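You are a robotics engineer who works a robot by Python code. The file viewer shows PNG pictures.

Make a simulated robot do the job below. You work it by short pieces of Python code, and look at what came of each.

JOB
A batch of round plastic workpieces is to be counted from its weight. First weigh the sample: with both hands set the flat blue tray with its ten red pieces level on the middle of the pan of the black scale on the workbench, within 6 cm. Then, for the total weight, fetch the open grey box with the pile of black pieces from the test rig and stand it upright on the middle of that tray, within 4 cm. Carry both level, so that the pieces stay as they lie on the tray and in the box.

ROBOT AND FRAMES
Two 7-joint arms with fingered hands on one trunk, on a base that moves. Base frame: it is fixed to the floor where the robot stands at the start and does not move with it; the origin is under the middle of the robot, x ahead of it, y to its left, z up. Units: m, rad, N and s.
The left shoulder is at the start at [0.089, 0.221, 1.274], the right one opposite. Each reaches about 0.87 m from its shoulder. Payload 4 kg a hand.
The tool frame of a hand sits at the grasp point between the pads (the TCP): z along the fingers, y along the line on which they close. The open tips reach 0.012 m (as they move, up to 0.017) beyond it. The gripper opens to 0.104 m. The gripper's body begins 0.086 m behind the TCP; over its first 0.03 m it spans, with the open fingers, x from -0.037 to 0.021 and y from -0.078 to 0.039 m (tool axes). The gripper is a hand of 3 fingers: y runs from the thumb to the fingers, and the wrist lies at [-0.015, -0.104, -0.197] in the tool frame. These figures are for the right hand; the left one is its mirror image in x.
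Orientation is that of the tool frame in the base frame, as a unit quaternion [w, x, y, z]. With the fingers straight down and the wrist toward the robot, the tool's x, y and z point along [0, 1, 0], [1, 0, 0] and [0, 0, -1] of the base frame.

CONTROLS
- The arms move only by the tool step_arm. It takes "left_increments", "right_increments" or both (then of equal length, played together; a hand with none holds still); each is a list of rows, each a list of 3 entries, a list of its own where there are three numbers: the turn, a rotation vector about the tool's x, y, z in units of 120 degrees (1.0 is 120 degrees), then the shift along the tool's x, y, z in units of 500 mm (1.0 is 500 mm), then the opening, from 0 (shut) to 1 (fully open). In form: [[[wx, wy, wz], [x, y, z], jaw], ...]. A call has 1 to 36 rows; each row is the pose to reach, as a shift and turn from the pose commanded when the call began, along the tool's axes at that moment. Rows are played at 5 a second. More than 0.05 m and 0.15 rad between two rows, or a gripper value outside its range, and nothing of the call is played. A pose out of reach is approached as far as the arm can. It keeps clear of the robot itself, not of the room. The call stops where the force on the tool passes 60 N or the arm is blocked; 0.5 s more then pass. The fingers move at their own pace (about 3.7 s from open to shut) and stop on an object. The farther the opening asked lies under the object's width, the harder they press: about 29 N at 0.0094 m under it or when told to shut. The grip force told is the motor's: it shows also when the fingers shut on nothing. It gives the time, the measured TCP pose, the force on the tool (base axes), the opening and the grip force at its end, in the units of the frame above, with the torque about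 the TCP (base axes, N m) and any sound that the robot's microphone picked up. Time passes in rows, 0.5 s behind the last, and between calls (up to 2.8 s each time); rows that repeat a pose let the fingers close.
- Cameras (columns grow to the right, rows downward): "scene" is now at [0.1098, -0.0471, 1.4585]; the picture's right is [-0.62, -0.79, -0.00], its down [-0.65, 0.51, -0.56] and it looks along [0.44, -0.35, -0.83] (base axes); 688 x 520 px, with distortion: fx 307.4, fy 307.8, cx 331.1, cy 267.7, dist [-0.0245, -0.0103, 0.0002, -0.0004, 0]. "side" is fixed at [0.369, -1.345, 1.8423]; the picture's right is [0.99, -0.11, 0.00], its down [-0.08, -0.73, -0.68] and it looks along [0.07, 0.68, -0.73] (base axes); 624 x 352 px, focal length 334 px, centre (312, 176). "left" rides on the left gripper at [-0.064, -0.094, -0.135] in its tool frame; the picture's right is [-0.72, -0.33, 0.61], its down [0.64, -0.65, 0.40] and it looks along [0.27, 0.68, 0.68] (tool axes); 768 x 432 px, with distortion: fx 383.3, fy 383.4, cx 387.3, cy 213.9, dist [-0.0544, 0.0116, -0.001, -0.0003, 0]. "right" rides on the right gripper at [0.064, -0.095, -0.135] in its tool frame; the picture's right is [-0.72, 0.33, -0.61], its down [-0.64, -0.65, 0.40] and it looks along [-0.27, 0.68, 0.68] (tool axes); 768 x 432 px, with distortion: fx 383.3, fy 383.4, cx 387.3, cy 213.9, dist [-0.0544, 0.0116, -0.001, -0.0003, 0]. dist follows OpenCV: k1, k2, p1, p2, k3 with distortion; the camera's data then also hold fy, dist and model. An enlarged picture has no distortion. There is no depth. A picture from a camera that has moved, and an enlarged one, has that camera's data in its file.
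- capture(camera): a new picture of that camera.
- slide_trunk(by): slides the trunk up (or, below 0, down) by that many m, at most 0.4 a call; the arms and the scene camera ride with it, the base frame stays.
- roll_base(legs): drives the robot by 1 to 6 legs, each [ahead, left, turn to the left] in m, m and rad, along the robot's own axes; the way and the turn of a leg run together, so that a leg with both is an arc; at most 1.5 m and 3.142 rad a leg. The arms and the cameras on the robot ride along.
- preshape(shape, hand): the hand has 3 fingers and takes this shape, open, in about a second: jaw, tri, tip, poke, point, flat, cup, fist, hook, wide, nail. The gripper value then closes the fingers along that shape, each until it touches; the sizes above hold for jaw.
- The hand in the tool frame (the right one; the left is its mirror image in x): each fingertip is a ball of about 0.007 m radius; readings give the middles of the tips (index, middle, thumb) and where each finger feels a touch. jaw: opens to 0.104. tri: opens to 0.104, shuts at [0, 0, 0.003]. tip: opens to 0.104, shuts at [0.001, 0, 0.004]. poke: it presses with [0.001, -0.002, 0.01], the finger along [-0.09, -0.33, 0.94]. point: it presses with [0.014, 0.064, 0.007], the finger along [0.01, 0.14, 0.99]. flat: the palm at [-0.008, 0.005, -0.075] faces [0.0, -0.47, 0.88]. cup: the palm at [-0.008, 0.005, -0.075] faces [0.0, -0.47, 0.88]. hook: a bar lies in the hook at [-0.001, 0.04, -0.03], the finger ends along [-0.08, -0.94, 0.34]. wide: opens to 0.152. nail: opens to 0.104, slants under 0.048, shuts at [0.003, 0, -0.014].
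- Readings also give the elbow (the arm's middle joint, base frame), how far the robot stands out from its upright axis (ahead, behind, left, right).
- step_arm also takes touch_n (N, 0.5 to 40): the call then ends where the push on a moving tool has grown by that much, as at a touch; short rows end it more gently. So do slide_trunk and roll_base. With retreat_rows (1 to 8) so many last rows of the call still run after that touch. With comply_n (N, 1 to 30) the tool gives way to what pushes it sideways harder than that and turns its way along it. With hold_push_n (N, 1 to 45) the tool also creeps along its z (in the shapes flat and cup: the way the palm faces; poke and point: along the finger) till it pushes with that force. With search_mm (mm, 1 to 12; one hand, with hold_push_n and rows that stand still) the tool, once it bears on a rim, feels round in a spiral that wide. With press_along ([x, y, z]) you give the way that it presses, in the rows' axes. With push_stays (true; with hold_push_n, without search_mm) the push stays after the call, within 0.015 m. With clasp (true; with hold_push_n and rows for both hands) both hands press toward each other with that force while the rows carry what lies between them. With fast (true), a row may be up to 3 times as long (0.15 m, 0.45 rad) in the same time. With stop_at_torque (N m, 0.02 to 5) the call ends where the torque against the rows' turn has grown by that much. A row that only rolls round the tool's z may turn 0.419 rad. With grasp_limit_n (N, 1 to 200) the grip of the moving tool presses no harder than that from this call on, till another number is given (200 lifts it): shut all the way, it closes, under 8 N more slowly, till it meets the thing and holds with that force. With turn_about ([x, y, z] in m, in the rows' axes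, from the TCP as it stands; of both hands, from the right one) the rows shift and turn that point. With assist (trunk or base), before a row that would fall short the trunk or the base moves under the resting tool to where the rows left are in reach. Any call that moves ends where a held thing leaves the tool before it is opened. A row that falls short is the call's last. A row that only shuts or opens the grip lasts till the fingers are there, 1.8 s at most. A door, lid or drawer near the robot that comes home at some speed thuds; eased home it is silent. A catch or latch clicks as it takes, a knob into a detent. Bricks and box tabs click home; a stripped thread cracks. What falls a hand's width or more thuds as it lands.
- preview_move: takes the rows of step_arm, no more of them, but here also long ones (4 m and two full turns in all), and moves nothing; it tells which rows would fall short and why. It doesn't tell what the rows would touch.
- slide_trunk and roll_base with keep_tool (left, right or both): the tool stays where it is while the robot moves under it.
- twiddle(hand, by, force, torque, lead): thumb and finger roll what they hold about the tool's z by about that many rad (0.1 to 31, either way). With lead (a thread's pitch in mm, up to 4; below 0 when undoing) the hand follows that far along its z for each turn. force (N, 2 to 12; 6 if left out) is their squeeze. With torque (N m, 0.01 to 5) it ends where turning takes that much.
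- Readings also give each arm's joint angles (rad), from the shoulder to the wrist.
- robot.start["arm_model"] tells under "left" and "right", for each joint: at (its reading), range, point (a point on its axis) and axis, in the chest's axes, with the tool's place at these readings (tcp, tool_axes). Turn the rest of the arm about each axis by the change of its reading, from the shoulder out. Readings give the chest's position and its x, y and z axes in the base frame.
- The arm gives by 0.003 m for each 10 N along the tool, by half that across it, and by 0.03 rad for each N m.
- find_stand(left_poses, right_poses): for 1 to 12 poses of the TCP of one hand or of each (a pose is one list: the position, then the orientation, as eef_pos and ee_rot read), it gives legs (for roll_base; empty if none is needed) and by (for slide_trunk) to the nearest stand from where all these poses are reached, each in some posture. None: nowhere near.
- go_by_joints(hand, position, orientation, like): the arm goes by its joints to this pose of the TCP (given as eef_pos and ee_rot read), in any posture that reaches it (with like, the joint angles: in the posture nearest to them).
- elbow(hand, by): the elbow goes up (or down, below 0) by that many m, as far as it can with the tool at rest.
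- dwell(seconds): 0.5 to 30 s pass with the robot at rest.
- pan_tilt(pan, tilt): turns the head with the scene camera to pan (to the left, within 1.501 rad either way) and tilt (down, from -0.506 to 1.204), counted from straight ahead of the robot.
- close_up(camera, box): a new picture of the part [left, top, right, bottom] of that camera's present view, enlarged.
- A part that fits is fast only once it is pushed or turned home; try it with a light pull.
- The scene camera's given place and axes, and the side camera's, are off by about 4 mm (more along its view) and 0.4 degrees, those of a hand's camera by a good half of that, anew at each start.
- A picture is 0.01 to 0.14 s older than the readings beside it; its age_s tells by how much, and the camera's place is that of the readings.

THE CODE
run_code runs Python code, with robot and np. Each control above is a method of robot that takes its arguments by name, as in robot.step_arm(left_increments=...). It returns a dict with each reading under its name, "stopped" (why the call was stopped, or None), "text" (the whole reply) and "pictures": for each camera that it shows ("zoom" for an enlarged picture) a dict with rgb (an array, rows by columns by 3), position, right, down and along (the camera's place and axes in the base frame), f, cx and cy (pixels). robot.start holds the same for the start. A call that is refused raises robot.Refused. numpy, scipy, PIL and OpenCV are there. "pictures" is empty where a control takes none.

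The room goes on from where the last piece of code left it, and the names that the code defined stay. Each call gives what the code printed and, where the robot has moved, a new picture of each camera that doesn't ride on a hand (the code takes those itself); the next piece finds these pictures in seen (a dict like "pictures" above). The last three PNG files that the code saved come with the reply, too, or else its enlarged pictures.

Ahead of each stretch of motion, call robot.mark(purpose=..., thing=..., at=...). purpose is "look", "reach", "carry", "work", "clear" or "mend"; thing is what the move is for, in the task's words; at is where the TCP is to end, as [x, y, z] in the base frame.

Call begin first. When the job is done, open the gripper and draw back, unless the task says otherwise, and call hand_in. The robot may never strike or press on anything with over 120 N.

Request:
begin()

```text
The code runs in /workdir/runs/start0.
time: 0.0
left_eef_pos: [0.4384, -0.0634, 1.0763]
left_ee_rot: [-0.001, 0.707, 0.708, 0.0]
left_ft_force: [0.5, -0.5, 0.1]
left_torque: [-0.01, 0.02, 0.02]
left_finger_gap: 0.1038
left_gripper_force: 0.0
left_shape: jaw
left_fingertips: [[-0.0058, 0.0578, 0.0036], [0.0113, 0.0589, 0.0045], [-0.0003, -0.0593, 0.0022]]
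left_joint angles: [1.206, 0.387, -1.031, 2.138, 0.705, -2.012, 1.611]
left_elbow: [0.3954, 0.2554, 1.179]
right_eef_pos: [0.4236, -0.4739, 1.0494]
right_ee_rot: [-0.002, 0.708, 0.707, 0.0]
right_ft_force: [0.4, -0.2, -0.2]
right_torque: [0.02, -0.03, 0.0]
right_finger_gap: 0.1035
right_gripper_force: 0.1
right_shape: jaw
right_fingertips: [[0.0054, 0.0582, 0.0027], [-0.011, 0.0594, 0.0037], [-0.0002, -0.0588, 0.0026]]
right_joint angles: [-0.162, 2.473, -0.6, 2.126, 0.976, 0.084, 1.265]
right_elbow: [0.1222, -0.4393, 1.4968]
trunk travel left (down, up): [-0.676, 0.264]
robot x, y, heading: [-0.0008, 0.0039, 0.002]
stands out: [0.513, 0.305, 0.322, 0.538]
chest position: [0.0025, -0.0023, 1.26]
chest axes: [[1.0, 0.0, -0.0021], [0.0, 1.0, 0.0018], [0.0021, -0.0018, 1.0]]
head pan, tilt: [-0.665, 0.972]
at 0 s; pictures: scene, side
```

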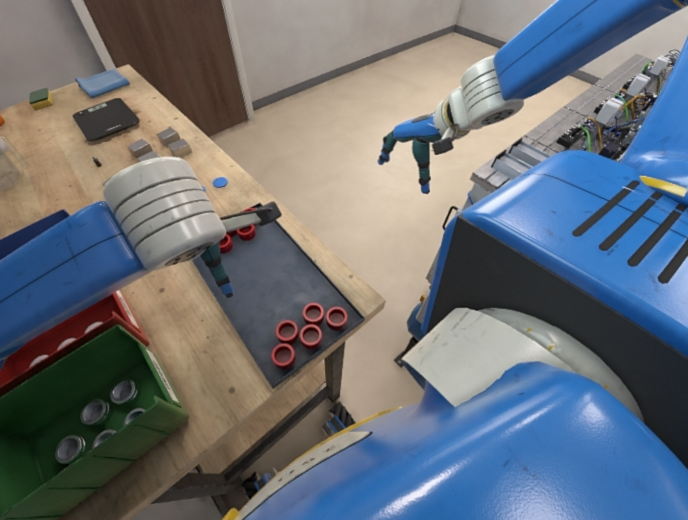

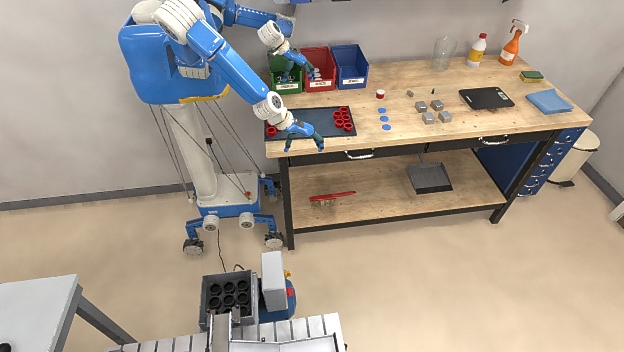

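```python
import numpy as np, cv2
from PIL import Image
print(robot.start.keys())
print({k:v for k,v in robot.start.items() if k not in ('pictures','text')})
for k,p in robot.start['pictures'].items():
    print(k,{a:b for a,b in p.items() if a!='rgb'})
def save(p,name,s=1):
    im=Image.fromarray(np.asarray(p['rgb']).astype('uint8'))
    if s!=1: im=im.resize((int(im.width*s),int(im.height*s)),Image.LANCZOS)
    im.save(name)
z1=robot.close_up(camera='side',box=[240,70,400,160]); 
print(z1.keys(), z1['pictures'].keys()); 
p=z1['pictures']['zoom']; print({a:b for a,b in p.items() if a!='rgb'},p['rgb'].shape)
z2=robot.close_up(camera='side',box=[400,60,600,170])
z3=robot.close_up(camera='side',box=[150,240,350,352])
```

```text
dict_keys(['stopped', 'text', 'time', 'left_eef_pos', 'left_ee_rot', 'left_ft_force', 'left_torque', 'left_finger_gap', 'left_gripper_force', 'left_shape', 'left_fingertips', 'left_joint angles', 'left_elbow', 'right_eef_pos', 'right_ee_rot', 'right_ft_force', 'right_torque', 'right_finger_gap', 'right_gripper_force', 'right_shape', 'right_fingertips', 'right_joint angles', 'right_elbow', 'trunk travel left (down, up)', 'robot x, y, heading', 'stands out', 'chest position', 'chest axes', 'head pan, tilt', 'pictures', 'arm_model'])
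{'stopped': None, 'time': 0.0, 'left_eef_pos': [0.4384, -0.0634, 1.0763], 'left_ee_rot': [-0.001, 0.707, 0.708, 0.0], 'left_ft_force': [0.5, -0.5, 0.1], 'left_torque': [-0.01, 0.02, 0.02], 'left_finger_gap': 0.1038, 'left_gripper_force': 0.0, 'left_shape': 'jaw', 'left_fingertips': [[-0.0058, 0.0578, 0.0036], [0.0113, 0.0589, 0.0045], [-0.0003, -0.0593, 0.0022]], 'left_joint angles': [1.206, 0.387, -1.031, 2.138, 0.705, -2.012, 1.611], 'left_elbow': [0.3954, 0.2554, 1.179], 'right_eef_pos': [0.4236, -0.4739, 1.0494], 'right_ee_rot': [-0.002, 0.708, 0.707, 0.0], 'right_ft_force': [0.4, -0.2, -0.2], 'right_torque': [0.02, -0.03, 0.0], 'right_finger_gap': 0.1035, 'right_gripper_force': 0.1, 'right_shape': 'jaw', 'right_fingertips': [[0.0054, 0.0582, 0.0027], [-0.011, 0.0594, 0.0037], [-0.0002, -0.0588, 0.0026]], 'right_joint angles': [-0.162, 2.473, -0.6, 2.126, 0.976, 0.084, 1.265], 'right_elbow': [0.1222, -0.4393, 1.4968], 'trunk travel left (down, up)': [-0.676, 0.264], 'robot x, y, heading': [-0.0008, 0.0039, 0.002], 'stands out': [0.513, 0.305, 0.322, 0.538], 'chest position': [0.0025, -0.0023, 1.26], 'chest axes': [[1.0, 0.0, -0.0021], [0.0, 1.0, 0.0018], [0.0021, -0.0018, 1.0]], 'head pan, tilt': [-0.665, 0.972], 'arm_model': {'left': {'at': [1.20567, 0.38799, -1.03149, 2.13838, 0.70546, -2.01306, 1.61146], 'range': [[-1.15192, 2.96706], [-0.40143, 2.56563], [-2.56563, 2.56563], [0.03491, 2.51327], [-2.86234, 2.86234], [-2.00713, 2.00713], [-3.00197, 3.00197]], 'point': [[0.0674, 0.1573, 0.0007], [0.0867, 0.2234, 0.0134], [0.1761, 0.2415, -0.0166], [0.3922, 0.2552, -0.0811], [0.3905, 0.1522, -0.0531], [0.3281, -0.0441, 0.0168], [0.3612, -0.0442, -0.027]], 'axis': [[0.0006, -0.9559, -0.2938], [0.3552, -0.2744, 0.8936], [-0.9311, -0.1885, 0.3122], [-0.2623, -0.2488, -0.9324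], [0.2869, 0.9024, -0.3215], [-0.7971, 0.0387, -0.6027], [-0.6031, 0.0016, 0.7977]], 'slides': [False, False, False, False, False, False, False], 'tcp': [0.4328, -0.0597, -0.1802], 'tool_axes': [[-0.0006, 1.0, -0.0025], [1.0, 0.0006, 0.0016], [0.0016, -0.0025, -1.0]]}, 'right': {'at': [-0.16214, 2.47348, -0.60004, 2.12651, 0.97494, 0.08395, 1.26536], 'range': [[-1.15192, 2.96706], [-0.40143, 2.56563], [-2.56563, 2.56563], [0.03491, 2.51327], [-2.86234, 2.86234], [-2.00713, 2.00713], [-3.00197, 3.00197]], 'point': [[0.0674, -0.1527, 0.0013], [0.064, -0.2227, 0.0017], [0.0727, -0.2822, 0.0765], [0.115, -0.4356, 0.2369], [0.1886, -0.4674, 0.1665], [0.3151, -0.4853, -0.0096], [0.3483, -0.4854, -0.0535]], 'axis': [[-0.0006, -0.9548, 0.2972], [-0.9872, 0.048, 0.152], [0.0898, -0.6204, 0.7792], [0.6662, 0.619, 0.416], [0.5815, -0.0819, -0.8094], [0.7603, -0.2992, 0.5766], [0.6037, -0.0019, -0.7972]], 'slides': [False, False, False, False, False, False, False], 'tcp': [0.42, -0.4706, -0.2067], 'tool_axes': [[-0.0001, 1.0, -0.0025], [1.0, 0.0001, 0.0024], [0.0024, -0.0025, -1.0]]}}}
scene {'position': array([ 0.1098, -0.0471,  1.4585]), 'right': array([-6.167e-01, -7.872e-01, -1.000e-04]), 'down': array([-0.6511,  0.5102, -0.562 ]), 'along': array([ 0.4425, -0.3465, -0.8272]), 'f': 307.4, 'cx': 331.1, 'cy': 267.7, 'fy': 307.8, 'dist': array([-0.0245, -0.0103,  0.0002, -0.0004,  0.    ]), 'model': 'radial', 'age_s': 0.027}
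right {'position': array([ 0.3314, -0.4115,  1.1844]), 'right': array([ 0.3276, -0.7206,  0.6111]), 'down': array([-0.6528, -0.6403, -0.405 ]), 'along': array([ 0.683 , -0.2663, -0.6801]), 'f': 383.3, 'cx': 387.3, 'cy': 213.9, 'fy': 383.4, 'dist': array([-0.0544,  0.0116, -0.001 , -0.0003,  0.    ]), 'model': 'radial', 'age_s': 0.026}
left {'position': array([ 0.3441, -0.1292,  1.2119]), 'right': array([-0.3275, -0.7182, -0.6139]), 'down': array([-0.6536,  0.6414, -0.4019]), 'along': array([ 0.6824,  0.2695, -0.6794]), 'f': 383.3, 'cx': 387.3, 'cy': 213.9, 'fy': 383.4, 'dist': array([-0.0544,  0.0116, -0.001 , -0.0003,  0.    ]), 'model': 'radial', 'age_s': 0.016}
side {'position': array([ 0.369 , -1.345 ,  1.8423]), 'right': array([ 0.9944, -0.1057,  0.    ]), 'down': array([-0.0774, -0.7279, -0.6813]), 'along': array([ 0.072 ,  0.6775, -0.732 ]), 'f': 333.7, 'cx': 312.0, 'cy': 176.0, 'age_s': 0.031}
dict_keys(['stopped', 'text', '3.90 times; it has an f, cx and cy of its own', 'pictures']) dict_keys(['zoom'])
{'position': array([ 0.369 , -1.345 ,  1.8423]), 'right': array([ 0.9944, -0.1057,  0.    ]), 'down': array([-0.0774, -0.7279, -0.6813]), 'along': array([ 0.072 ,  0.6775, -0.732 ]), 'f': 1301.5, 'cx': 280.8, 'cy': 413.9, 'age_s': 0.031} (352, 624, 3)
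at 0 s; pictures: 002_zoom.png, 003_zoom.png, 004_zoom.png
```

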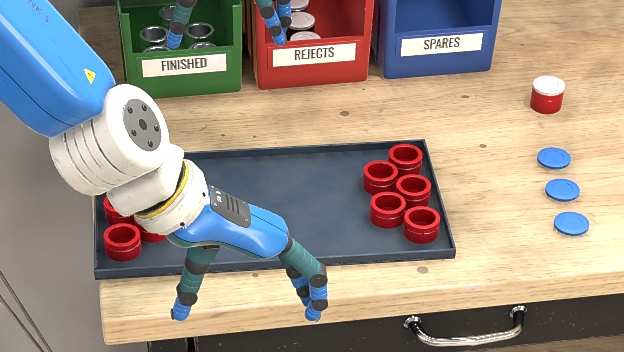

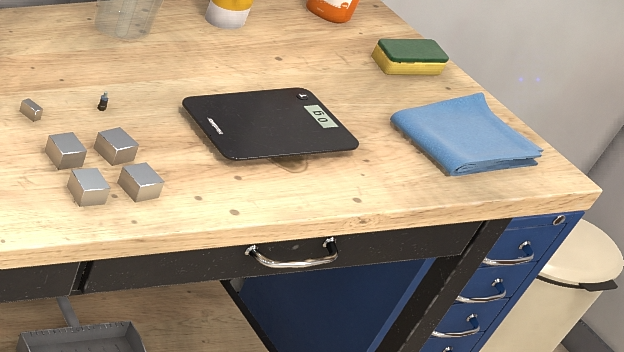

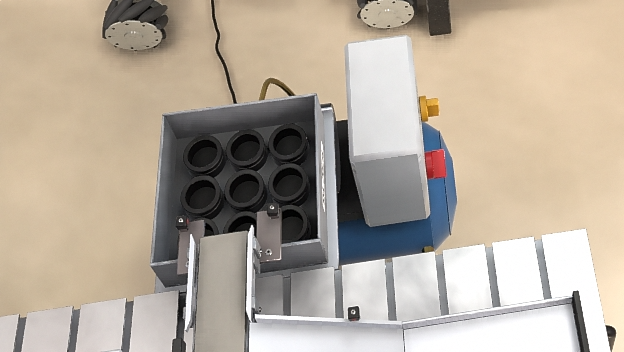

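```python
P0=robot.start['pictures']
save(P0['left'],'l0.png'); save(P0['right'],'r0.png'); save(P0['side'],'s0.png',2.5)
```

```text
at 0 s; pictures: l0.png, r0.png, s0.png
```

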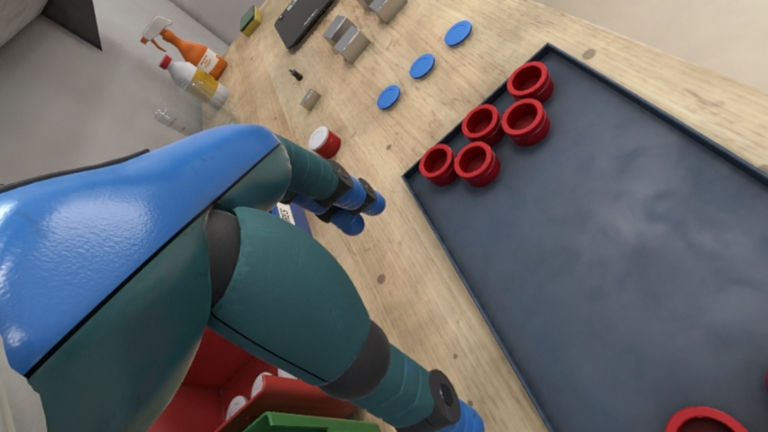

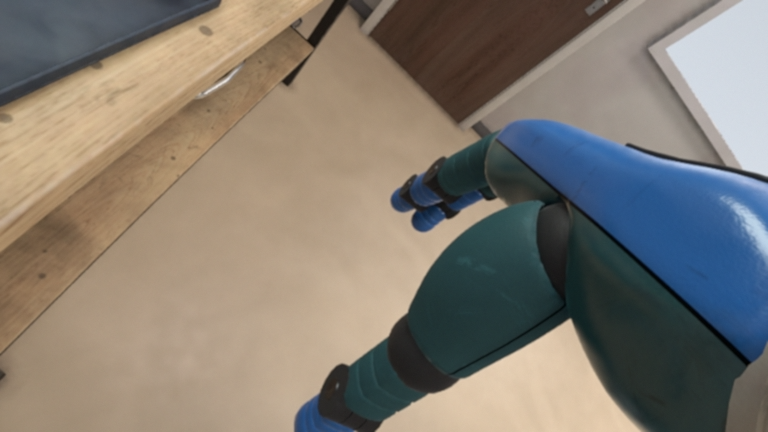

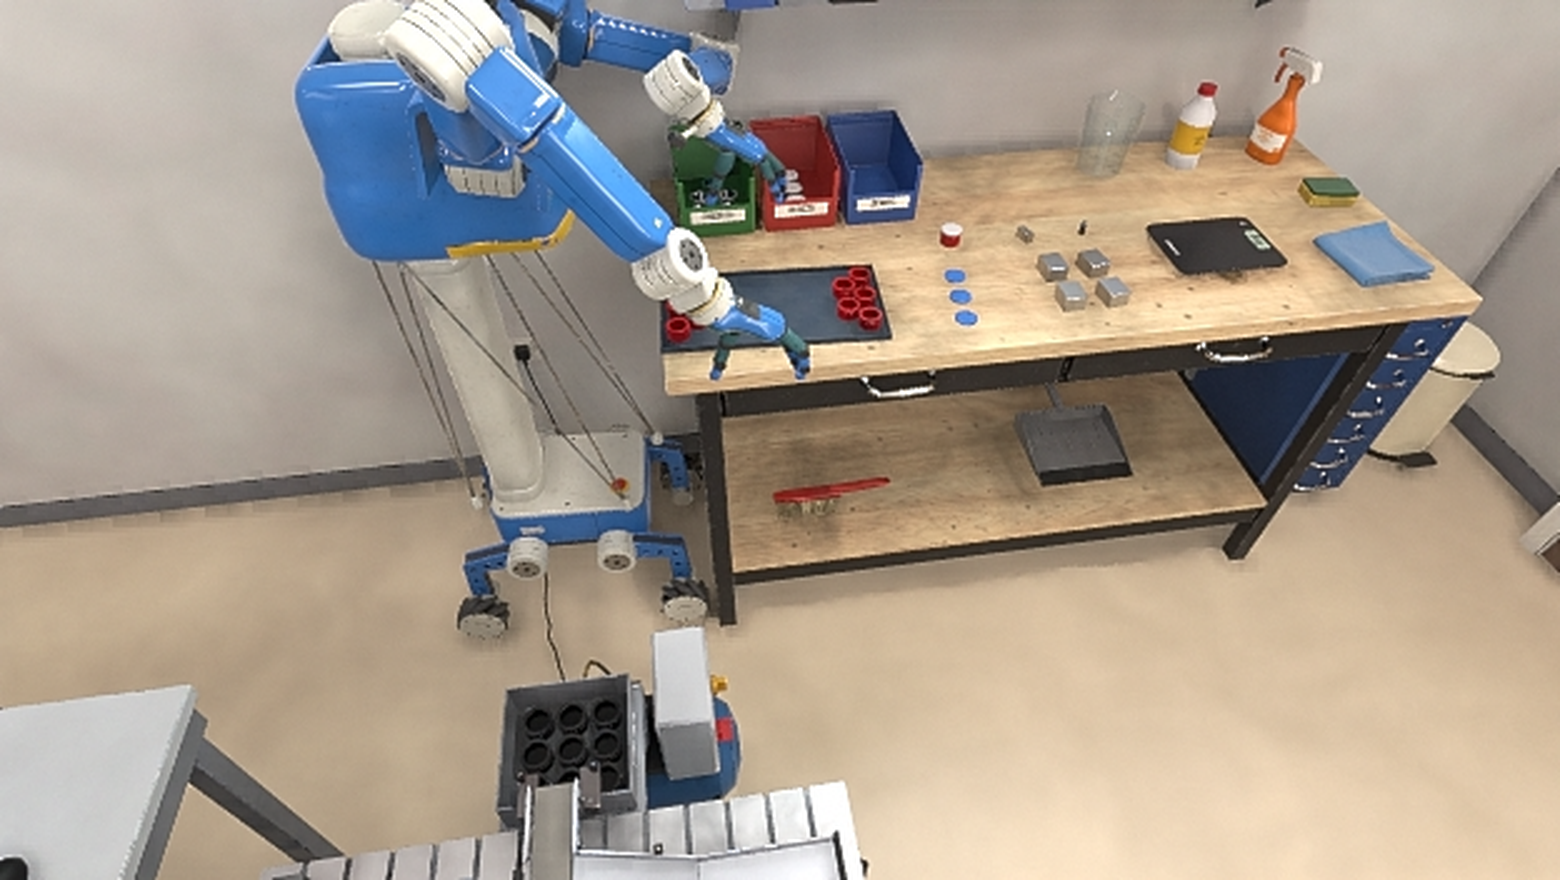

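```python
def ray(p,u,v):
    fx=p['f']; fy=p.get('fy',fx)
    if p.get('dist') is not None:
        K=np.array([[fx,0,p['cx']],[0,fy,p['cy']],[0,0,1.]])
        x,y=cv2.undistortPointsIter(np.array([[[u,v]]],float),K,np.array(p['dist'],float),None,None,(3,50,1e-10))[0,0]
    else:
        x=(u-p['cx'])/fx; y=(v-p['cy'])/fy
    d=x*np.array(p['right'])+y*np.array(p['down'])+np.array(p['along'])
    return np.array(p['position']),d/np.linalg.norm(d)
def onz(p,u,v,z):
    o,d=ray(p,u,v); return o+d*(z-o[2])/d[2]
def tri(*obs):
    A=np.zeros((3,3));b=np.zeros(3);R=[]
    for p,u,v in obs:
        o,d=ray(p,u,v);M=np.eye(3)-np.outer(d,d);A+=M;b+=M@o;R.append((o,M))
    x=np.linalg.solve(A,b)
    return x.round(4),[round(float(np.linalg.norm(M@(x-o))),4) for o,M in R]
def proj(p,X):
    X=np.atleast_2d(X)-np.array(p['position'])
    c=np.stack([X@np.array(p['right']),X@np.array(p['down']),X@np.array(p['along'])],1)
    fx=p['f']; fy=p.get('fy',fx)
    K=np.array([[fx,0,p['cx']],[0,fy,p['cy']],[0,0,1.]])
    d=np.array(p['dist'],float) if p.get('dist') is not None else np.zeros(5)
    return cv2.projectPoints(c,np.zeros(3),np.zeros(3),K,d)[0][:,0]
np.set_printoptions(precision=4,suppress=True,linewidth=160)
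def zoom(cam,box,name=None,s=1):
    p=robot.close_up(camera=cam,box=box)['pictures']['zoom']
    if name: save(p,name,s)
    return p
Z1=z1['pictures']['zoom'];Z2=z2['pictures']['zoom'];Z3=z3['pictures']['zoom']
A=zoom('scene',[220,270,400,406],'a.png',1.5)
B=zoom('scene',[50,70,210,190],'b.png',1.5)
C=zoom('scene',[180,170,320,276],'c.png',1.5)
print(A['rgb'].shape)
```

```text
(516, 688, 3)
at 0 s; pictures: a.png, b.png, c.png
```

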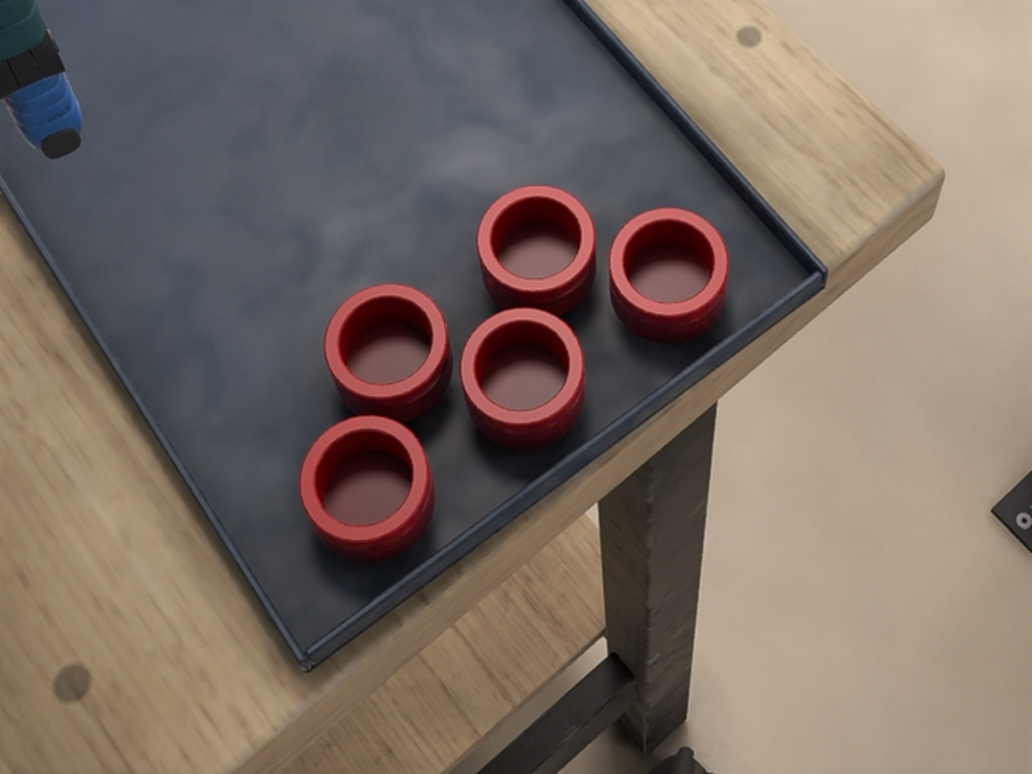

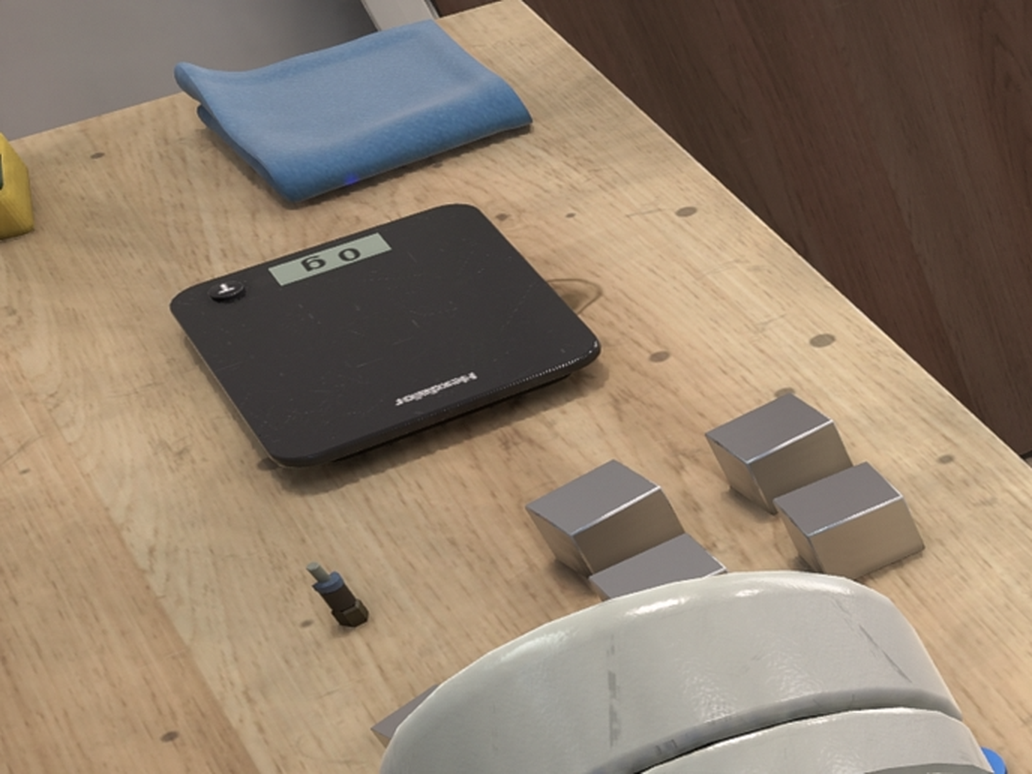

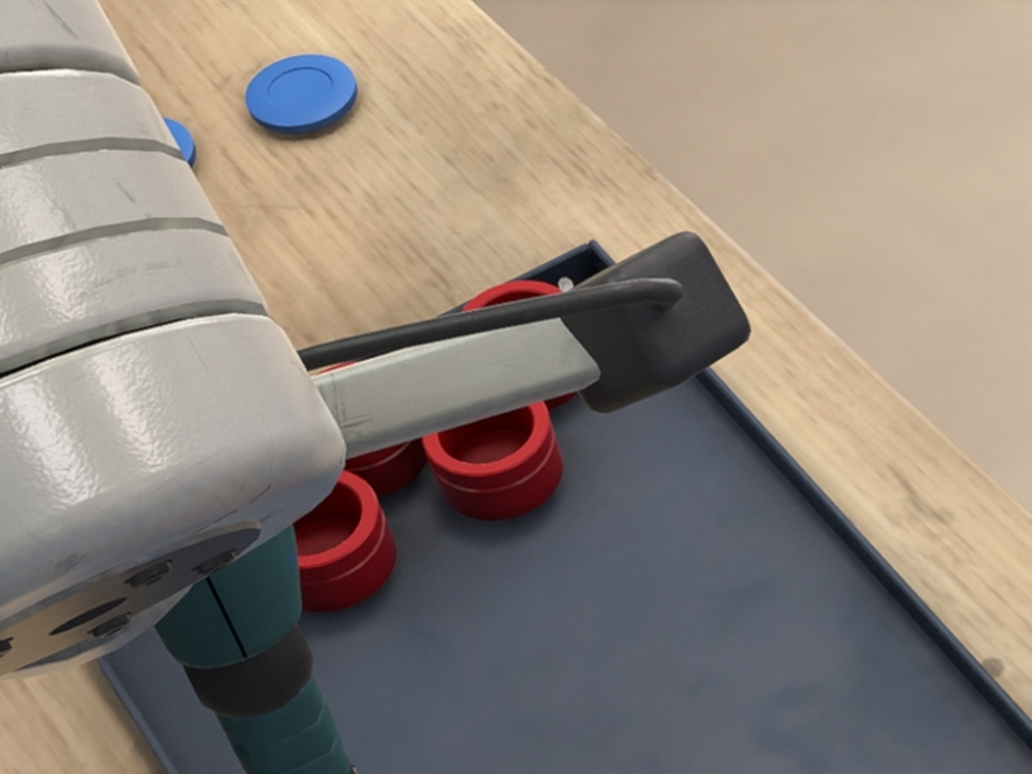

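```python
D=zoom('side',[255,100,365,162],'d.png',2)
E=zoom('left',[380,20,660,200],'e.png',1.5)
F=zoom('right',[0,0,260,146],'f.png',1.5)
```

```text
at 0 s; pictures: d.png, e.png, f.png
```

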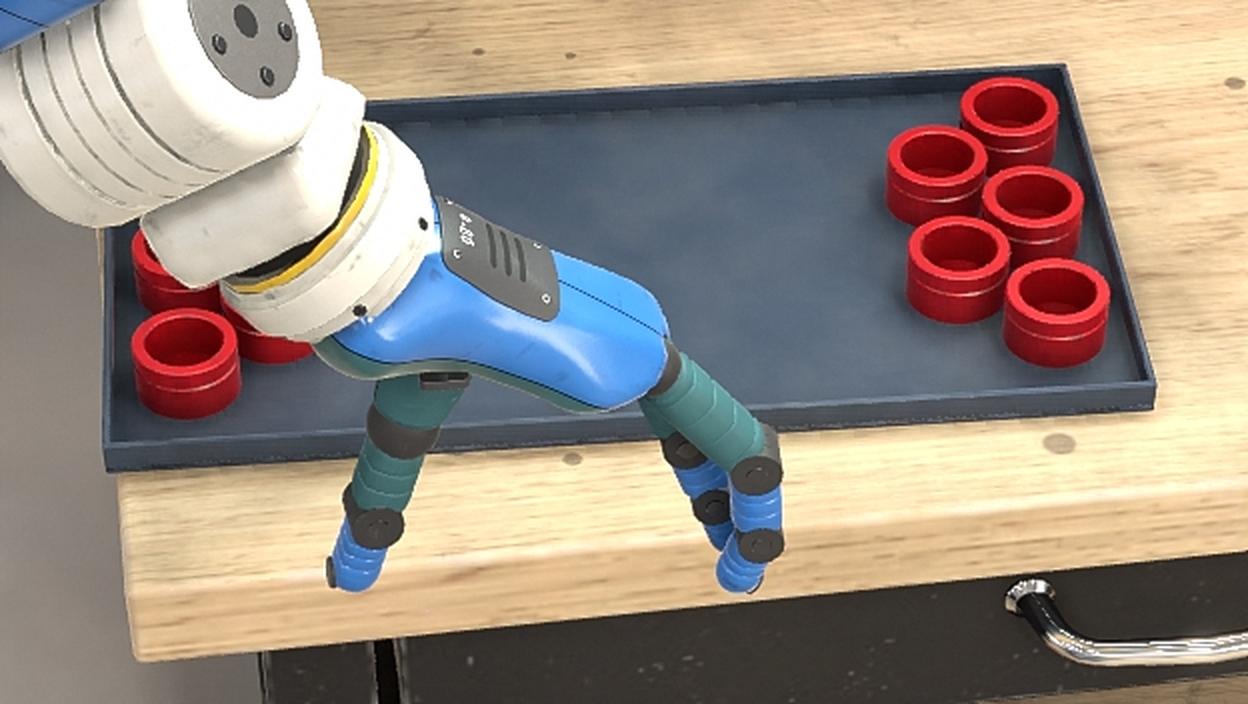

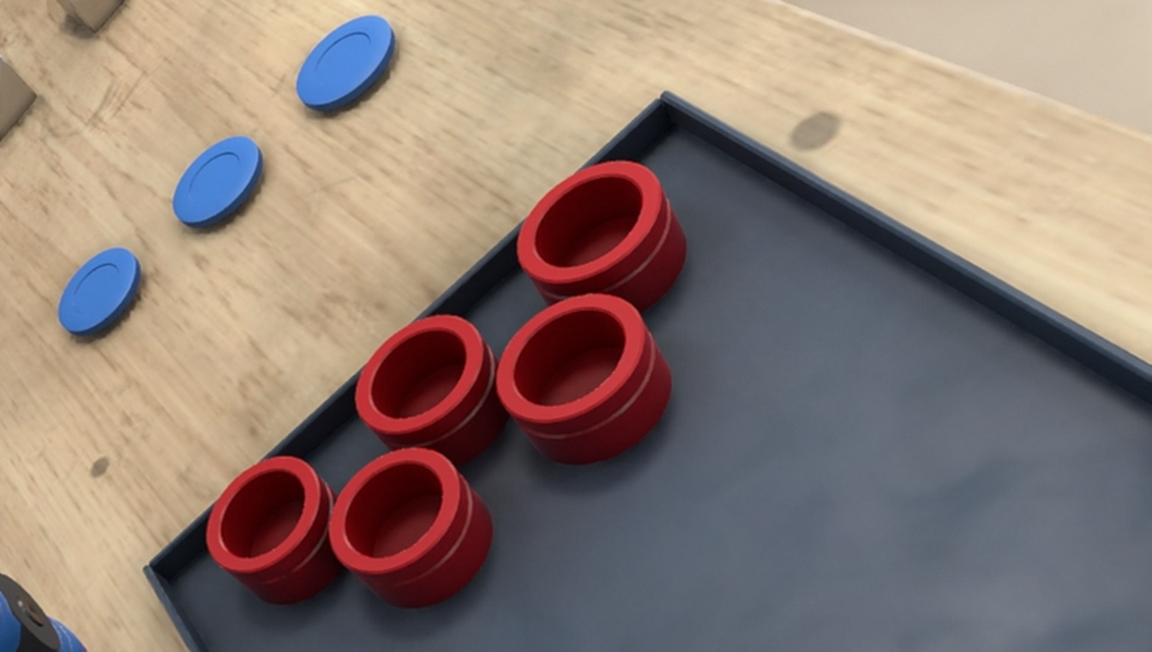

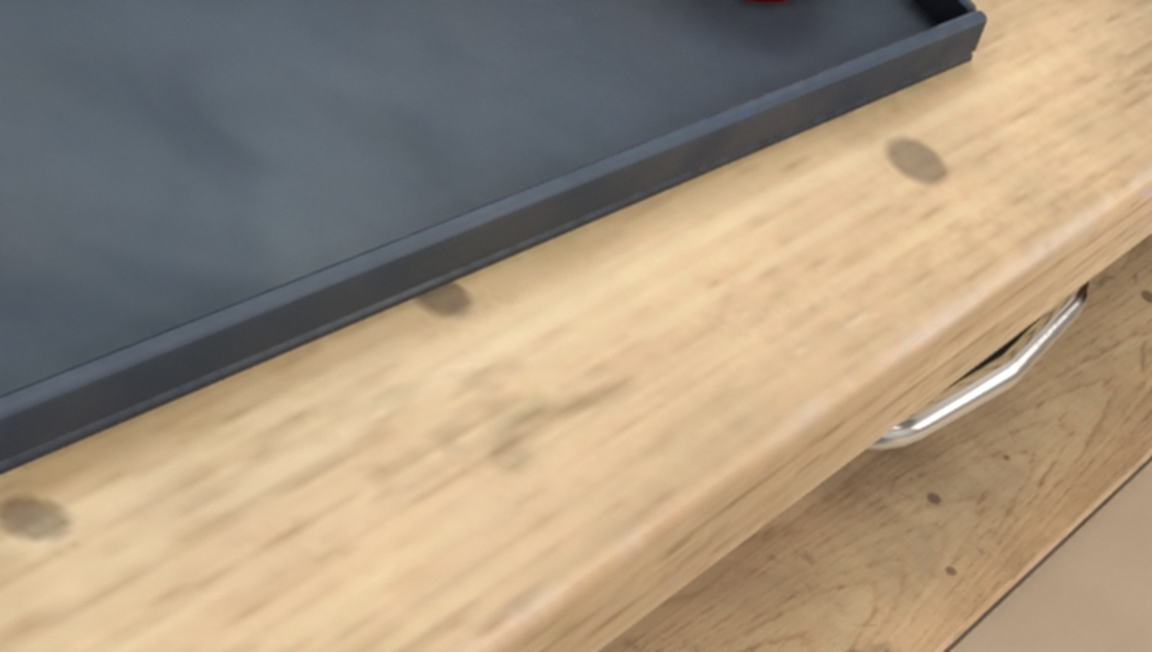

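```python
def o(p,u,v,s): return (p,(u+.5)/s-.5,(v+.5)/s-.5)
print('far-front top',tri(o(D,1155,381,2),o(E,666,93,1.5),o(F,985,14,1.5),o(C,594,240,1.5)))
print('  hands only',tri(o(E,666,93,1.5),o(F,985,14,1.5)))
print('far-front bottom',tri(o(D,1153,409,2),o(F,972,58,1.5)))
print('far-back top',tri(o(D,1065,63,2),o(E,144,568,1.5)))
print('near-front top',tri(o(D,103,446,2),o(A,828,272,1.5)))
print('near-front bottom',tri(o(D,106,473,2),o(A,825,288,1.5)))
print('knot1',tri(o(D,1059,443,2),o(E,815,130,1.5),o(F,916,160,1.5)), tri(o(E,815,130,1.5),o(F,916,160,1.5)))
print('knot2',tri(o(D,572,458,2),o(F,33,517,1.5),o(C,992,666,1.5)))
print('bench corner',tri(o(D,126,585,2),o(A,944,172,1.5)))
print('blue cap',tri(o(Z1,572,222,1),o(E,346,61,1.5),o(C,301,90,1.5)))
G=zoom('side',[445,72,530,120],'g.png',2)
H=zoom('left',[250,0,410,90],'h.png',1.5)
```

```text
far-front top (array([ 0.6745, -0.2569,  0.9139]), [0.0042, 0.0015, 0.0052, 0.0058])
  hands only (array([ 0.6679, -0.2557,  0.9212]), [0.0013, 0.0013])
far-front bottom (array([ 0.6813, -0.2517,  0.8976]), [0.002, 0.002])
far-back top (array([ 0.6822, -0.0465,  0.9094]), [0.0014, 0.0014])
near-front top (array([ 0.275 , -0.2537,  0.9123]), [0.0061, 0.0061])
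near-front bottom (array([ 0.2748, -0.2538,  0.8992]), [0.006, 0.006])
knot1 (array([ 0.6376, -0.2719,  0.901 ]), [0.0028, 0.0031, 0.0041]) (array([ 0.6297, -0.2711,  0.9082]), [0.0007, 0.0007])
knot2 (array([ 0.4507, -0.2617,  0.8998]), [0.0049, 0.0034, 0.0058])
bench corner (array([ 0.2817, -0.3177,  0.9003]), [0.0058, 0.0058])
blue cap (array([ 0.8207, -0.2167,  0.903 ]), [0.0033, 0.0013, 0.0044])
at 0 s; pictures: g.png, h.png
```

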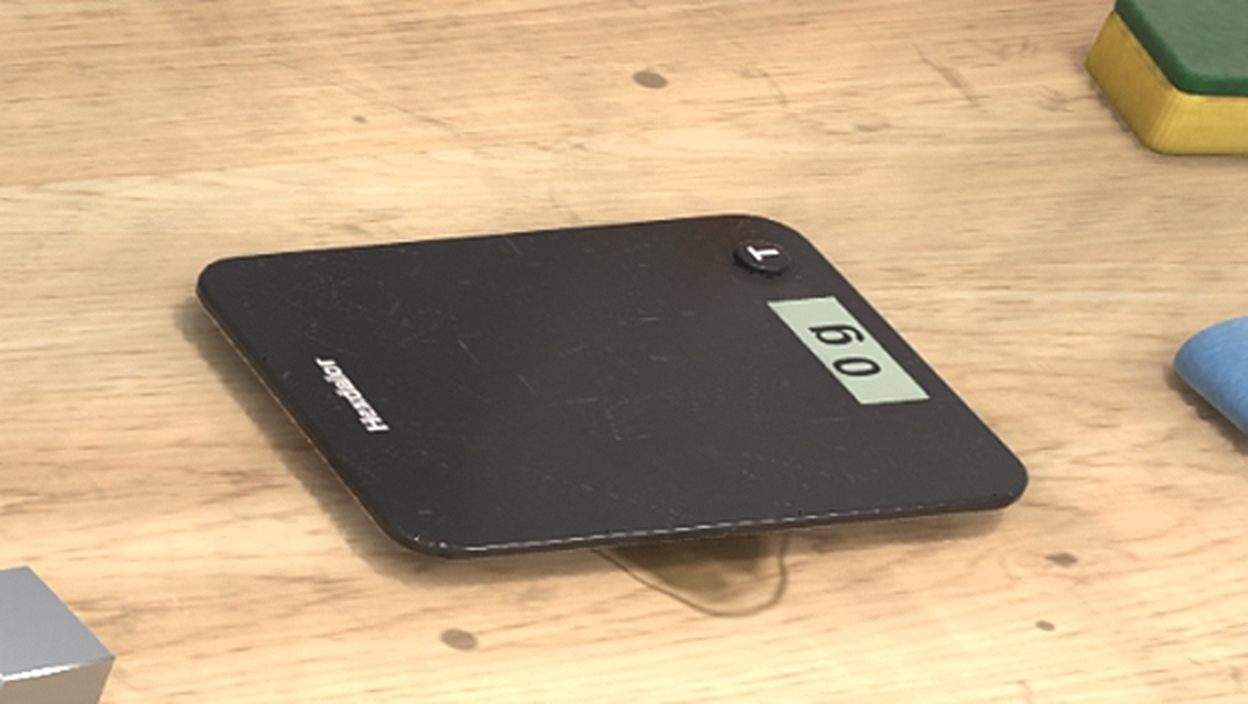

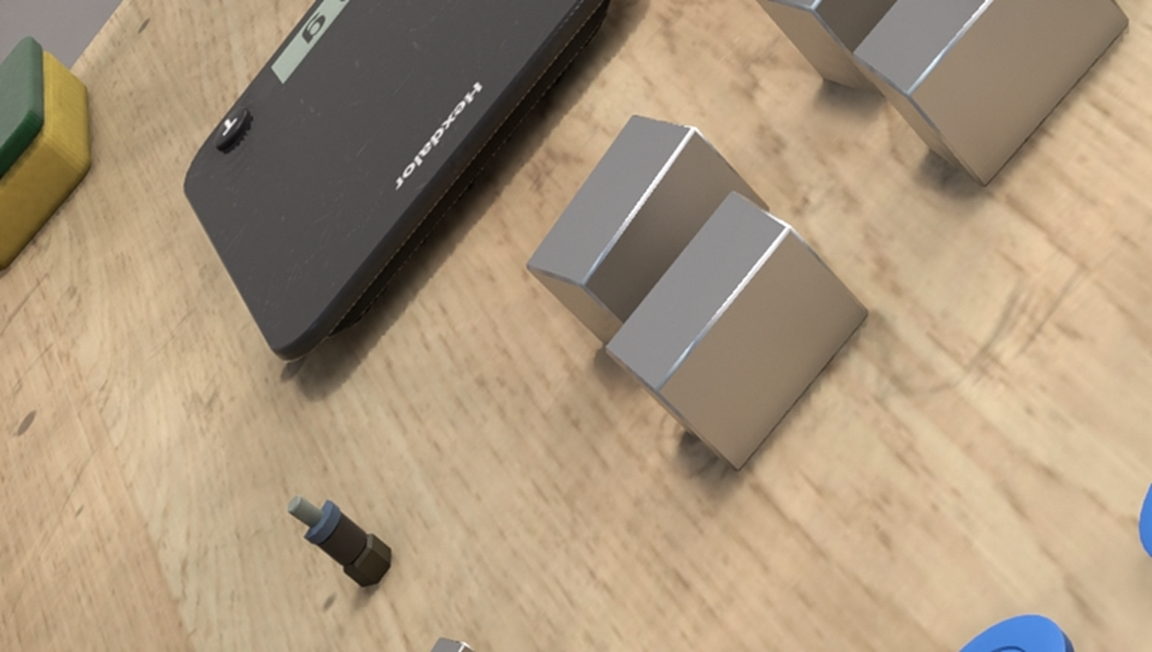

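```python
print('disp c1',tri(o(G,768,301,2),o(B,281,285,1.5),o(H,284,84,1.5)))
print('disp c2',tri(o(G,835,296,2),o(B,269,268,1.5),o(H,272,68,1.5)))
print('disp c3',tri(o(G,930,398,2),o(B,379,233,1.5)))
print('disp c4',tri(o(G,862,404,2),o(B,392,248,1.5)))
print('T',tri(o(G,764,254,2),o(B,227,289,1.5),o(H,230,127,1.5)))
print('logo H',tri(o(G,378,429,2),o(B,473,376,1.5),o(H,476,88,1.5)))
print('knot',tri(o(G,458,638,2),o(B,659,356,1.5)))
for n,(u,v) in dict(bl=(180,262),br=(775,210),fr=(1050,500),fl=(410,553)).items():
    print(n,onz(*o(G,u,v,2),0.925))
for n,(u,v) in dict(bl=(275,468),br=(165,293),fr=(468,198),fl=(610,352)).items():
    print(n,onz(*o(B,u,v,1.5),0.925))
print('cube top', tri(o(H,636,116,1.5),o(B,613,460,1.5)),tri(o(H,528,266,1.5),o(B,527,507,1.5)))
print('cube top', tri(o(G,27,566,2),o(B,705,434,1.5)),tri(o(G,114,657,2),o(B,791,393,1.5)))
print('cloth', onz(*o(B,290,203,1.5),0.9),onz(*o(B,533,126,1.5),0.9),onz(Z2,390,122,0.9),onz(Z2,450,177,0.9))
for n,(u,v) in dict(a=(536,238),b=(668,262),c=(522,365),d=(386,340),e=(364,478)).items(): print(n,onz(*o(A,u,v,1.5),0.928))
for n,(u,v) in dict(a=(590,222),b=(570,357),c=(420,374),d=(395,511),e=(264,515)).items(): print(n,onz(*o(E,u,v,1.5),0.928))
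print('near back',onz(*o(A,303,660,1.5),0.913),'near front',onz(*o(A,828,272,1.5),0.913))
print('far',onz(*o(E,666,93,1.5),0.913),onz(*o(E,144,568,1.5),0.913))
print([onz(*o(D,u,v,2),0.913) for u,v in [(1155,381),(1065,63),(103,446)]])
S0=P0['side']
print('bench corners',[onz(*o(S0,u,v,2.5),0.9) for u,v in [(1481,297),(1297,137),(667,378)]])
print('bins',[onz(Z1,u,v,0.9) for u,v in [(130,98),(240,92),(258,89),(367,81),(384,78),(490,70)]])
print('floor',[onz(*o(S0,u,v,2.5),0.0) for u,v in [(728,624),(1237,558),(0,528),(470,478),(1450,405),(1560,510),(1420,462),(485,640),(686,624)]])
I=zoom('side',[190,240,310,340],'i.png',2)
J=zoom('scene',[440,30,688,230],'j.png',1.5)
```

```text
disp c1 (array([ 1.4317, -0.0207,  0.9141]), [0.001, 0.0048, 0.0044])
disp c2 (array([ 1.456 , -0.0198,  0.9139]), [0.001, 0.0049, 0.0046])
disp c3 (array([ 1.4586, -0.0805,  0.911 ]), [0.0025, 0.0025])
disp c4 (array([ 1.4343, -0.0818,  0.9115]), [0.0023, 0.0023])
T (array([1.4424, 0.0047, 0.9157]), [0.001, 0.005, 0.0048])
logo H (array([ 1.269 , -0.0782,  0.9143]), [0.0009, 0.0048, 0.0047])
knot (array([ 1.2622, -0.1679,  0.8941]), [0.0025, 0.0025])
bl [1.2345 0.0068 0.925 ]
br [1.4493 0.0161 0.925 ]
fr [ 1.4551 -0.1535  0.925 ]
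fl [ 1.2405 -0.1591  0.925 ]
bl [1.2121 0.0244 0.925 ]
br [1.4236 0.0302 0.925 ]
fr [ 1.4273 -0.1322  0.925 ]
fl [ 1.214  -0.1425  0.925 ]
cube top (array([ 1.083 , -0.11  ,  0.9428]), [0.0016, 0.0016]) (array([ 1.0689, -0.0649,  0.9435]), [0.0015, 0.0015])
cube top (array([ 1.1164, -0.1549,  0.9236]), [0.0026, 0.0026]) (array([ 1.1246, -0.2035,  0.9241]), [0.0028, 0.0028])
cloth [ 1.5495 -0.0493  0.9   ] [ 1.557  -0.1962  0.9   ] [ 1.5629 -0.059   0.9   ] [ 1.5747 -0.2041  0.9   ]
a [ 0.3341 -0.1798  0.928 ]
b [ 0.2998 -0.2092  0.928 ]
c [ 0.3005 -0.1496  0.928 ]
d [ 0.3347 -0.1199  0.928 ]
e [ 0.3009 -0.0894  0.928 ]
a [ 0.6402 -0.2133  0.928 ]
b [ 0.6067 -0.183   0.928 ]
c [ 0.6406 -0.1533  0.928 ]
d [ 0.6064 -0.1228  0.928 ]
e [ 0.6406 -0.093   0.928 ]
near back [ 0.2709 -0.0458  0.913 ] near front [ 0.2686 -0.2545  0.913 ]
far [ 0.6749 -0.2586  0.913 ] [ 0.6762 -0.0483  0.913 ]
[array([ 0.679 , -0.2562,  0.913 ]), array([ 0.6821, -0.0496,  0.913 ]), array([ 0.2808, -0.2517,  0.913 ])]
bench corners [array([ 1.7795, -0.25  ,  0.9   ]), array([1.7623, 0.3629, 0.9   ]), array([ 0.289 , -0.3115,  0.9   ])]
bins [array([0.3284, 0.0958, 0.9   ]), array([0.4693, 0.0945, 0.9   ]), array([0.4929, 0.0989, 0.9   ]), array([0.6354, 0.1024, 0.9   ]), array([0.6584, 0.107 , 0.9   ]), array([0.7997, 0.1109, 0.9   ])]
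floor [array([ 0.3525, -0.2494,  0.    ]), array([ 1.7154, -0.1935,  0.    ]), array([-1.6189,  0.2612,  0.    ]), array([-0.3604,  0.3087,  0.    ]), array([2.6576, 0.2905, 0.    ]), array([ 2.6923, -0.134 ,  0.    ]), array([2.4145, 0.0759, 0.    ]), array([-0.2467, -0.2308,  0.    ]), array([ 0.2479, -0.2383,  0.    ])]
at 0 s; pictures: i.png, j.png
```

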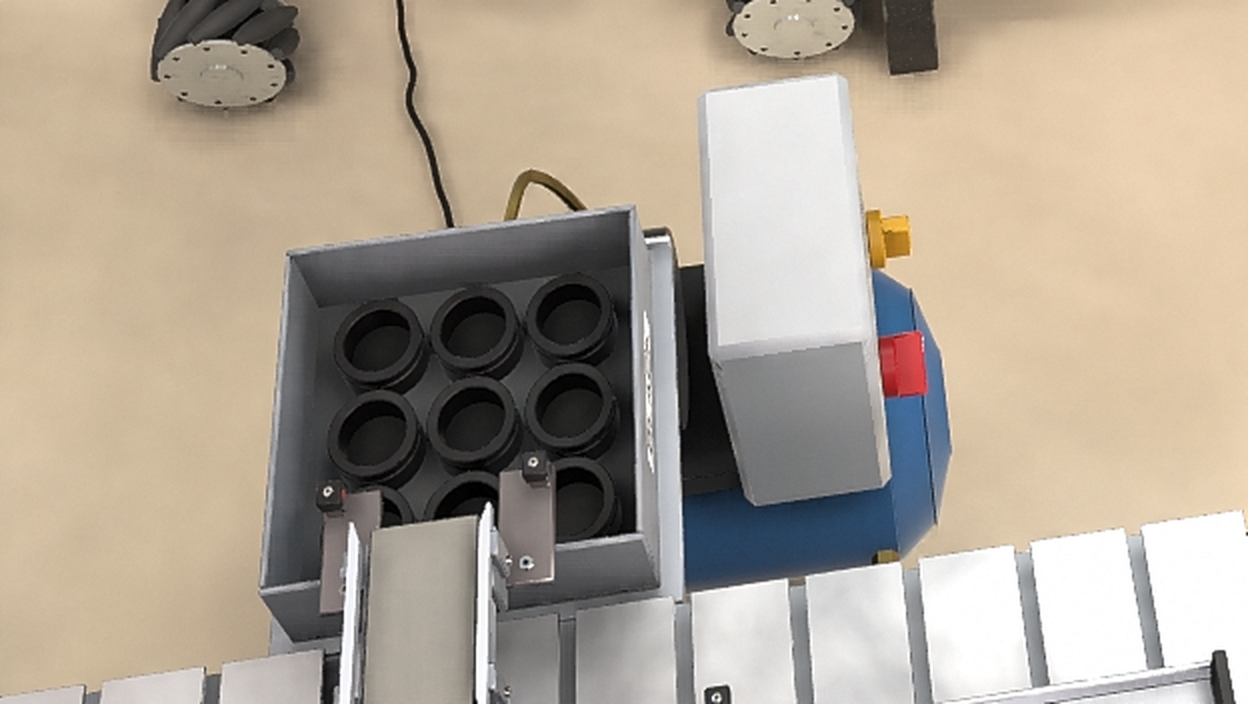

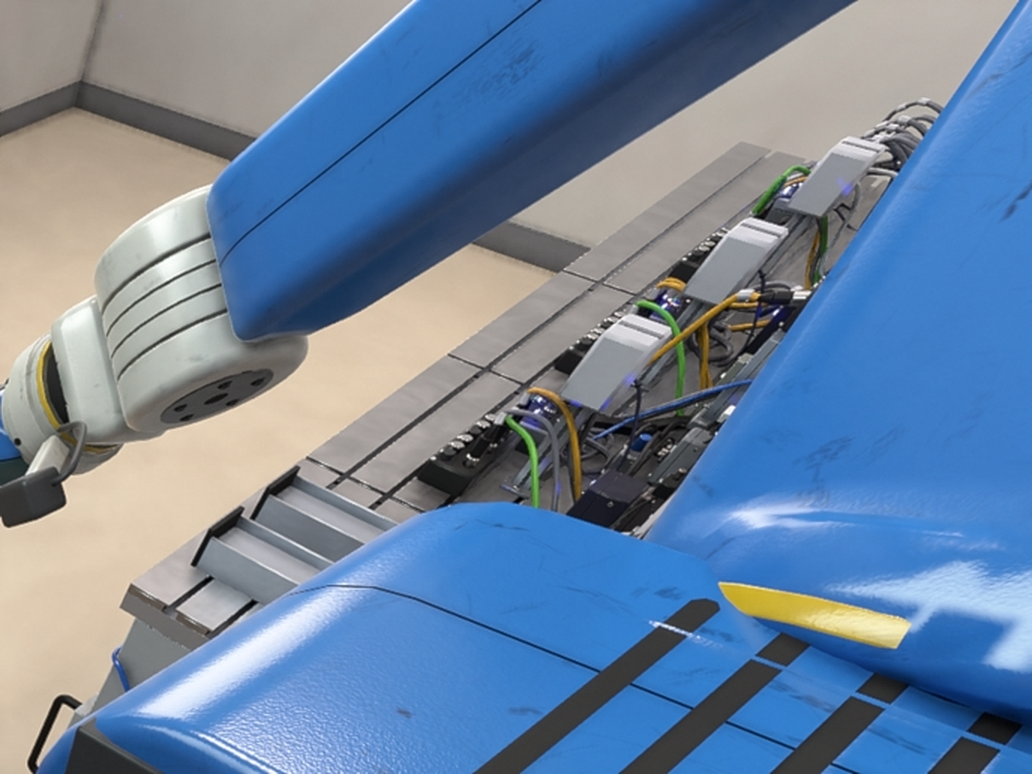

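```python
print({a:b for a,b in I.items() if a!='rgb'})
for z in (0.7,0.75,0.78,0.8,0.85):
    print(z,'slots',[onz(*o(I,u,v,2),z)[:2] for u,v in [(92,686),(213,668),(683,598),(797,580),(910,563),(1022,546),(1134,529),(1243,511)]])
print('plate corner',tri(o(I,1243,511,2),o(J,131,583,1.5)))
for z in (0.65,0.7,0.75,0.8,0.85):
    a=onz(*o(I,427,418,2),z);b=onz(*o(I,516,418,2),z)
    print(z,'piece dia',np.linalg.norm(a-b),a,[onz(*o(I,u,v,2),z)[:2] for u,v in [(287,252),(635,205),(644,537),(259,590)]])
for z in (0.3,0.4,0.5,0.6,0.7,0.8,0.9):
    print(z,'ctl',[onz(*o(I,u,v,2),z)[:2] for u,v in [(700,93),(845,73),(875,340),(710,360),(755,505),(889,487)]])
K=zoom('side',[0,230,220,352],'k.png',2)
L=zoom('side',[160,160,320,270],'l.png',2)
M=zoom('scene',[370,150,530,380],'m.png',1.5)
```

```text
{'position': array([ 0.369 , -1.345 ,  1.8423]), 'right': array([ 0.9944, -0.1057,  0.    ]), 'down': array([-0.0774, -0.7279, -0.6813]), 'along': array([ 0.072 ,  0.6775, -0.732 ]), 'f': 1174.7, 'cx': 530.2, 'cy': -225.3, 'age_s': 0.031}
0.7 slots [array([-0.0351, -0.9478]), array([ 0.0189, -0.9457]), array([ 0.2339, -0.9373]), array([ 0.2874, -0.9347]), array([ 0.3409, -0.9325]), array([ 0.3944, -0.9303]), array([ 0.4485, -0.928 ]), array([ 0.5017, -0.9251])]
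0.75 slots [array([-0.0174, -0.9652]), array([ 0.0342, -0.9632]), array([ 0.2399, -0.9551]), array([ 0.291 , -0.9527]), array([ 0.3421, -0.9506]), array([ 0.3933, -0.9484]), array([ 0.445 , -0.9463]), array([ 0.4959, -0.9435])]
0.78 slots [array([-0.0068, -0.9756]), array([ 0.0434, -0.9736]), array([ 0.2434, -0.9658]), array([ 0.2931, -0.9634]), array([ 0.3429, -0.9614]), array([ 0.3926, -0.9593]), array([ 0.4429, -0.9572]), array([ 0.4924, -0.9545])]
0.8 slots [array([ 0.0003, -0.9826]), array([ 0.0496, -0.9806]), array([ 0.2458, -0.973 ]), array([ 0.2945, -0.9706]), array([ 0.3433, -0.9686]), array([ 0.3922, -0.9666]), array([ 0.4415, -0.9645]), array([ 0.4901, -0.9619])]
0.85 slots [array([ 0.0179, -0.9999]), array([ 0.0649, -0.9981]), array([ 0.2517, -0.9908]), array([ 0.2981, -0.9886]), array([ 0.3446, -0.9867]), array([ 0.3911, -0.9847]), array([ 0.438 , -0.9828]), array([ 0.4843, -0.9802])]
plate corner (array([ 0.488 , -0.9561,  0.7806]), [0.0044, 0.0044])
0.65 piece dia 0.045913389952990664 [ 0.0964 -0.8153  0.65  ] [array([ 0.0138, -0.7145]), array([ 0.2011, -0.7065]), array([ 0.2086, -0.8878]), array([ 0.021 , -0.8936])]
0.7 piece dia 0.04398797730713852 [ 0.1078 -0.8375  0.7   ] [array([ 0.0287, -0.7409]), array([ 0.2081, -0.7333]), array([ 0.2153, -0.907 ]), array([ 0.0356, -0.9125])]
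0.75 piece dia 0.0420625646612863 [ 0.1193 -0.8597  0.75  ] [array([ 0.0436, -0.7673]), array([ 0.2152, -0.7601]), array([ 0.2221, -0.9262]), array([ 0.0502, -0.9315])]
0.8 piece dia 0.04013715201543414 [ 0.1307 -0.8819  0.8   ] [array([ 0.0585, -0.7938]), array([ 0.2222, -0.7869]), array([ 0.2288, -0.9453]), array([ 0.0648, -0.9504])]
0.85 piece dia 0.03821173936958201 [ 0.1421 -0.9041  0.85  ] [array([ 0.0734, -0.8202]), array([ 0.2292, -0.8136]), array([ 0.2355, -0.9645]), array([ 0.0794, -0.9693])]
0.3 ctl [array([ 0.198 , -0.4339]), array([ 0.3051, -0.4285]), array([ 0.3165, -0.6372]), array([ 0.2044, -0.6395]), array([ 0.233 , -0.7407]), array([ 0.3204, -0.7382])]
0.4 ctl [array([ 0.209, -0.493]), array([ 0.3092, -0.4879]), array([ 0.3199, -0.6831]), array([ 0.215 , -0.6852]), array([ 0.2419, -0.7799]), array([ 0.3236, -0.7776])]
0.5 ctl [array([ 0.2201, -0.552 ]), array([ 0.3134, -0.5473]), array([ 0.3233, -0.729 ]), array([ 0.2257, -0.731 ]), array([ 0.2507, -0.819 ]), array([ 0.3267, -0.8169])]
0.6 ctl [array([ 0.2312, -0.6111]), array([ 0.3175, -0.6067]), array([ 0.3267, -0.7749]), array([ 0.2364, -0.7767]), array([ 0.2595, -0.8582]), array([ 0.3299, -0.8563])]
0.7 ctl [array([ 0.2423, -0.6702]), array([ 0.3217, -0.6662]), array([ 0.3301, -0.8208]), array([ 0.2471, -0.8225]), array([ 0.2683, -0.8974]), array([ 0.333 , -0.8956])]
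0.8 ctl [array([ 0.2534, -0.7293]), array([ 0.3258, -0.7256]), array([ 0.3335, -0.8667]), array([ 0.2577, -0.8682]), array([ 0.2771, -0.9366]), array([ 0.3362, -0.9349])]
0.9 ctl [array([ 0.2645, -0.7883]), array([ 0.33 , -0.785]), array([ 0.3369, -0.9126]), array([ 0.2684, -0.914 ]), array([ 0.2859, -0.9758]), array([ 0.3393, -0.9743])]
at 0 s; pictures: k.png, l.png, m.png
```

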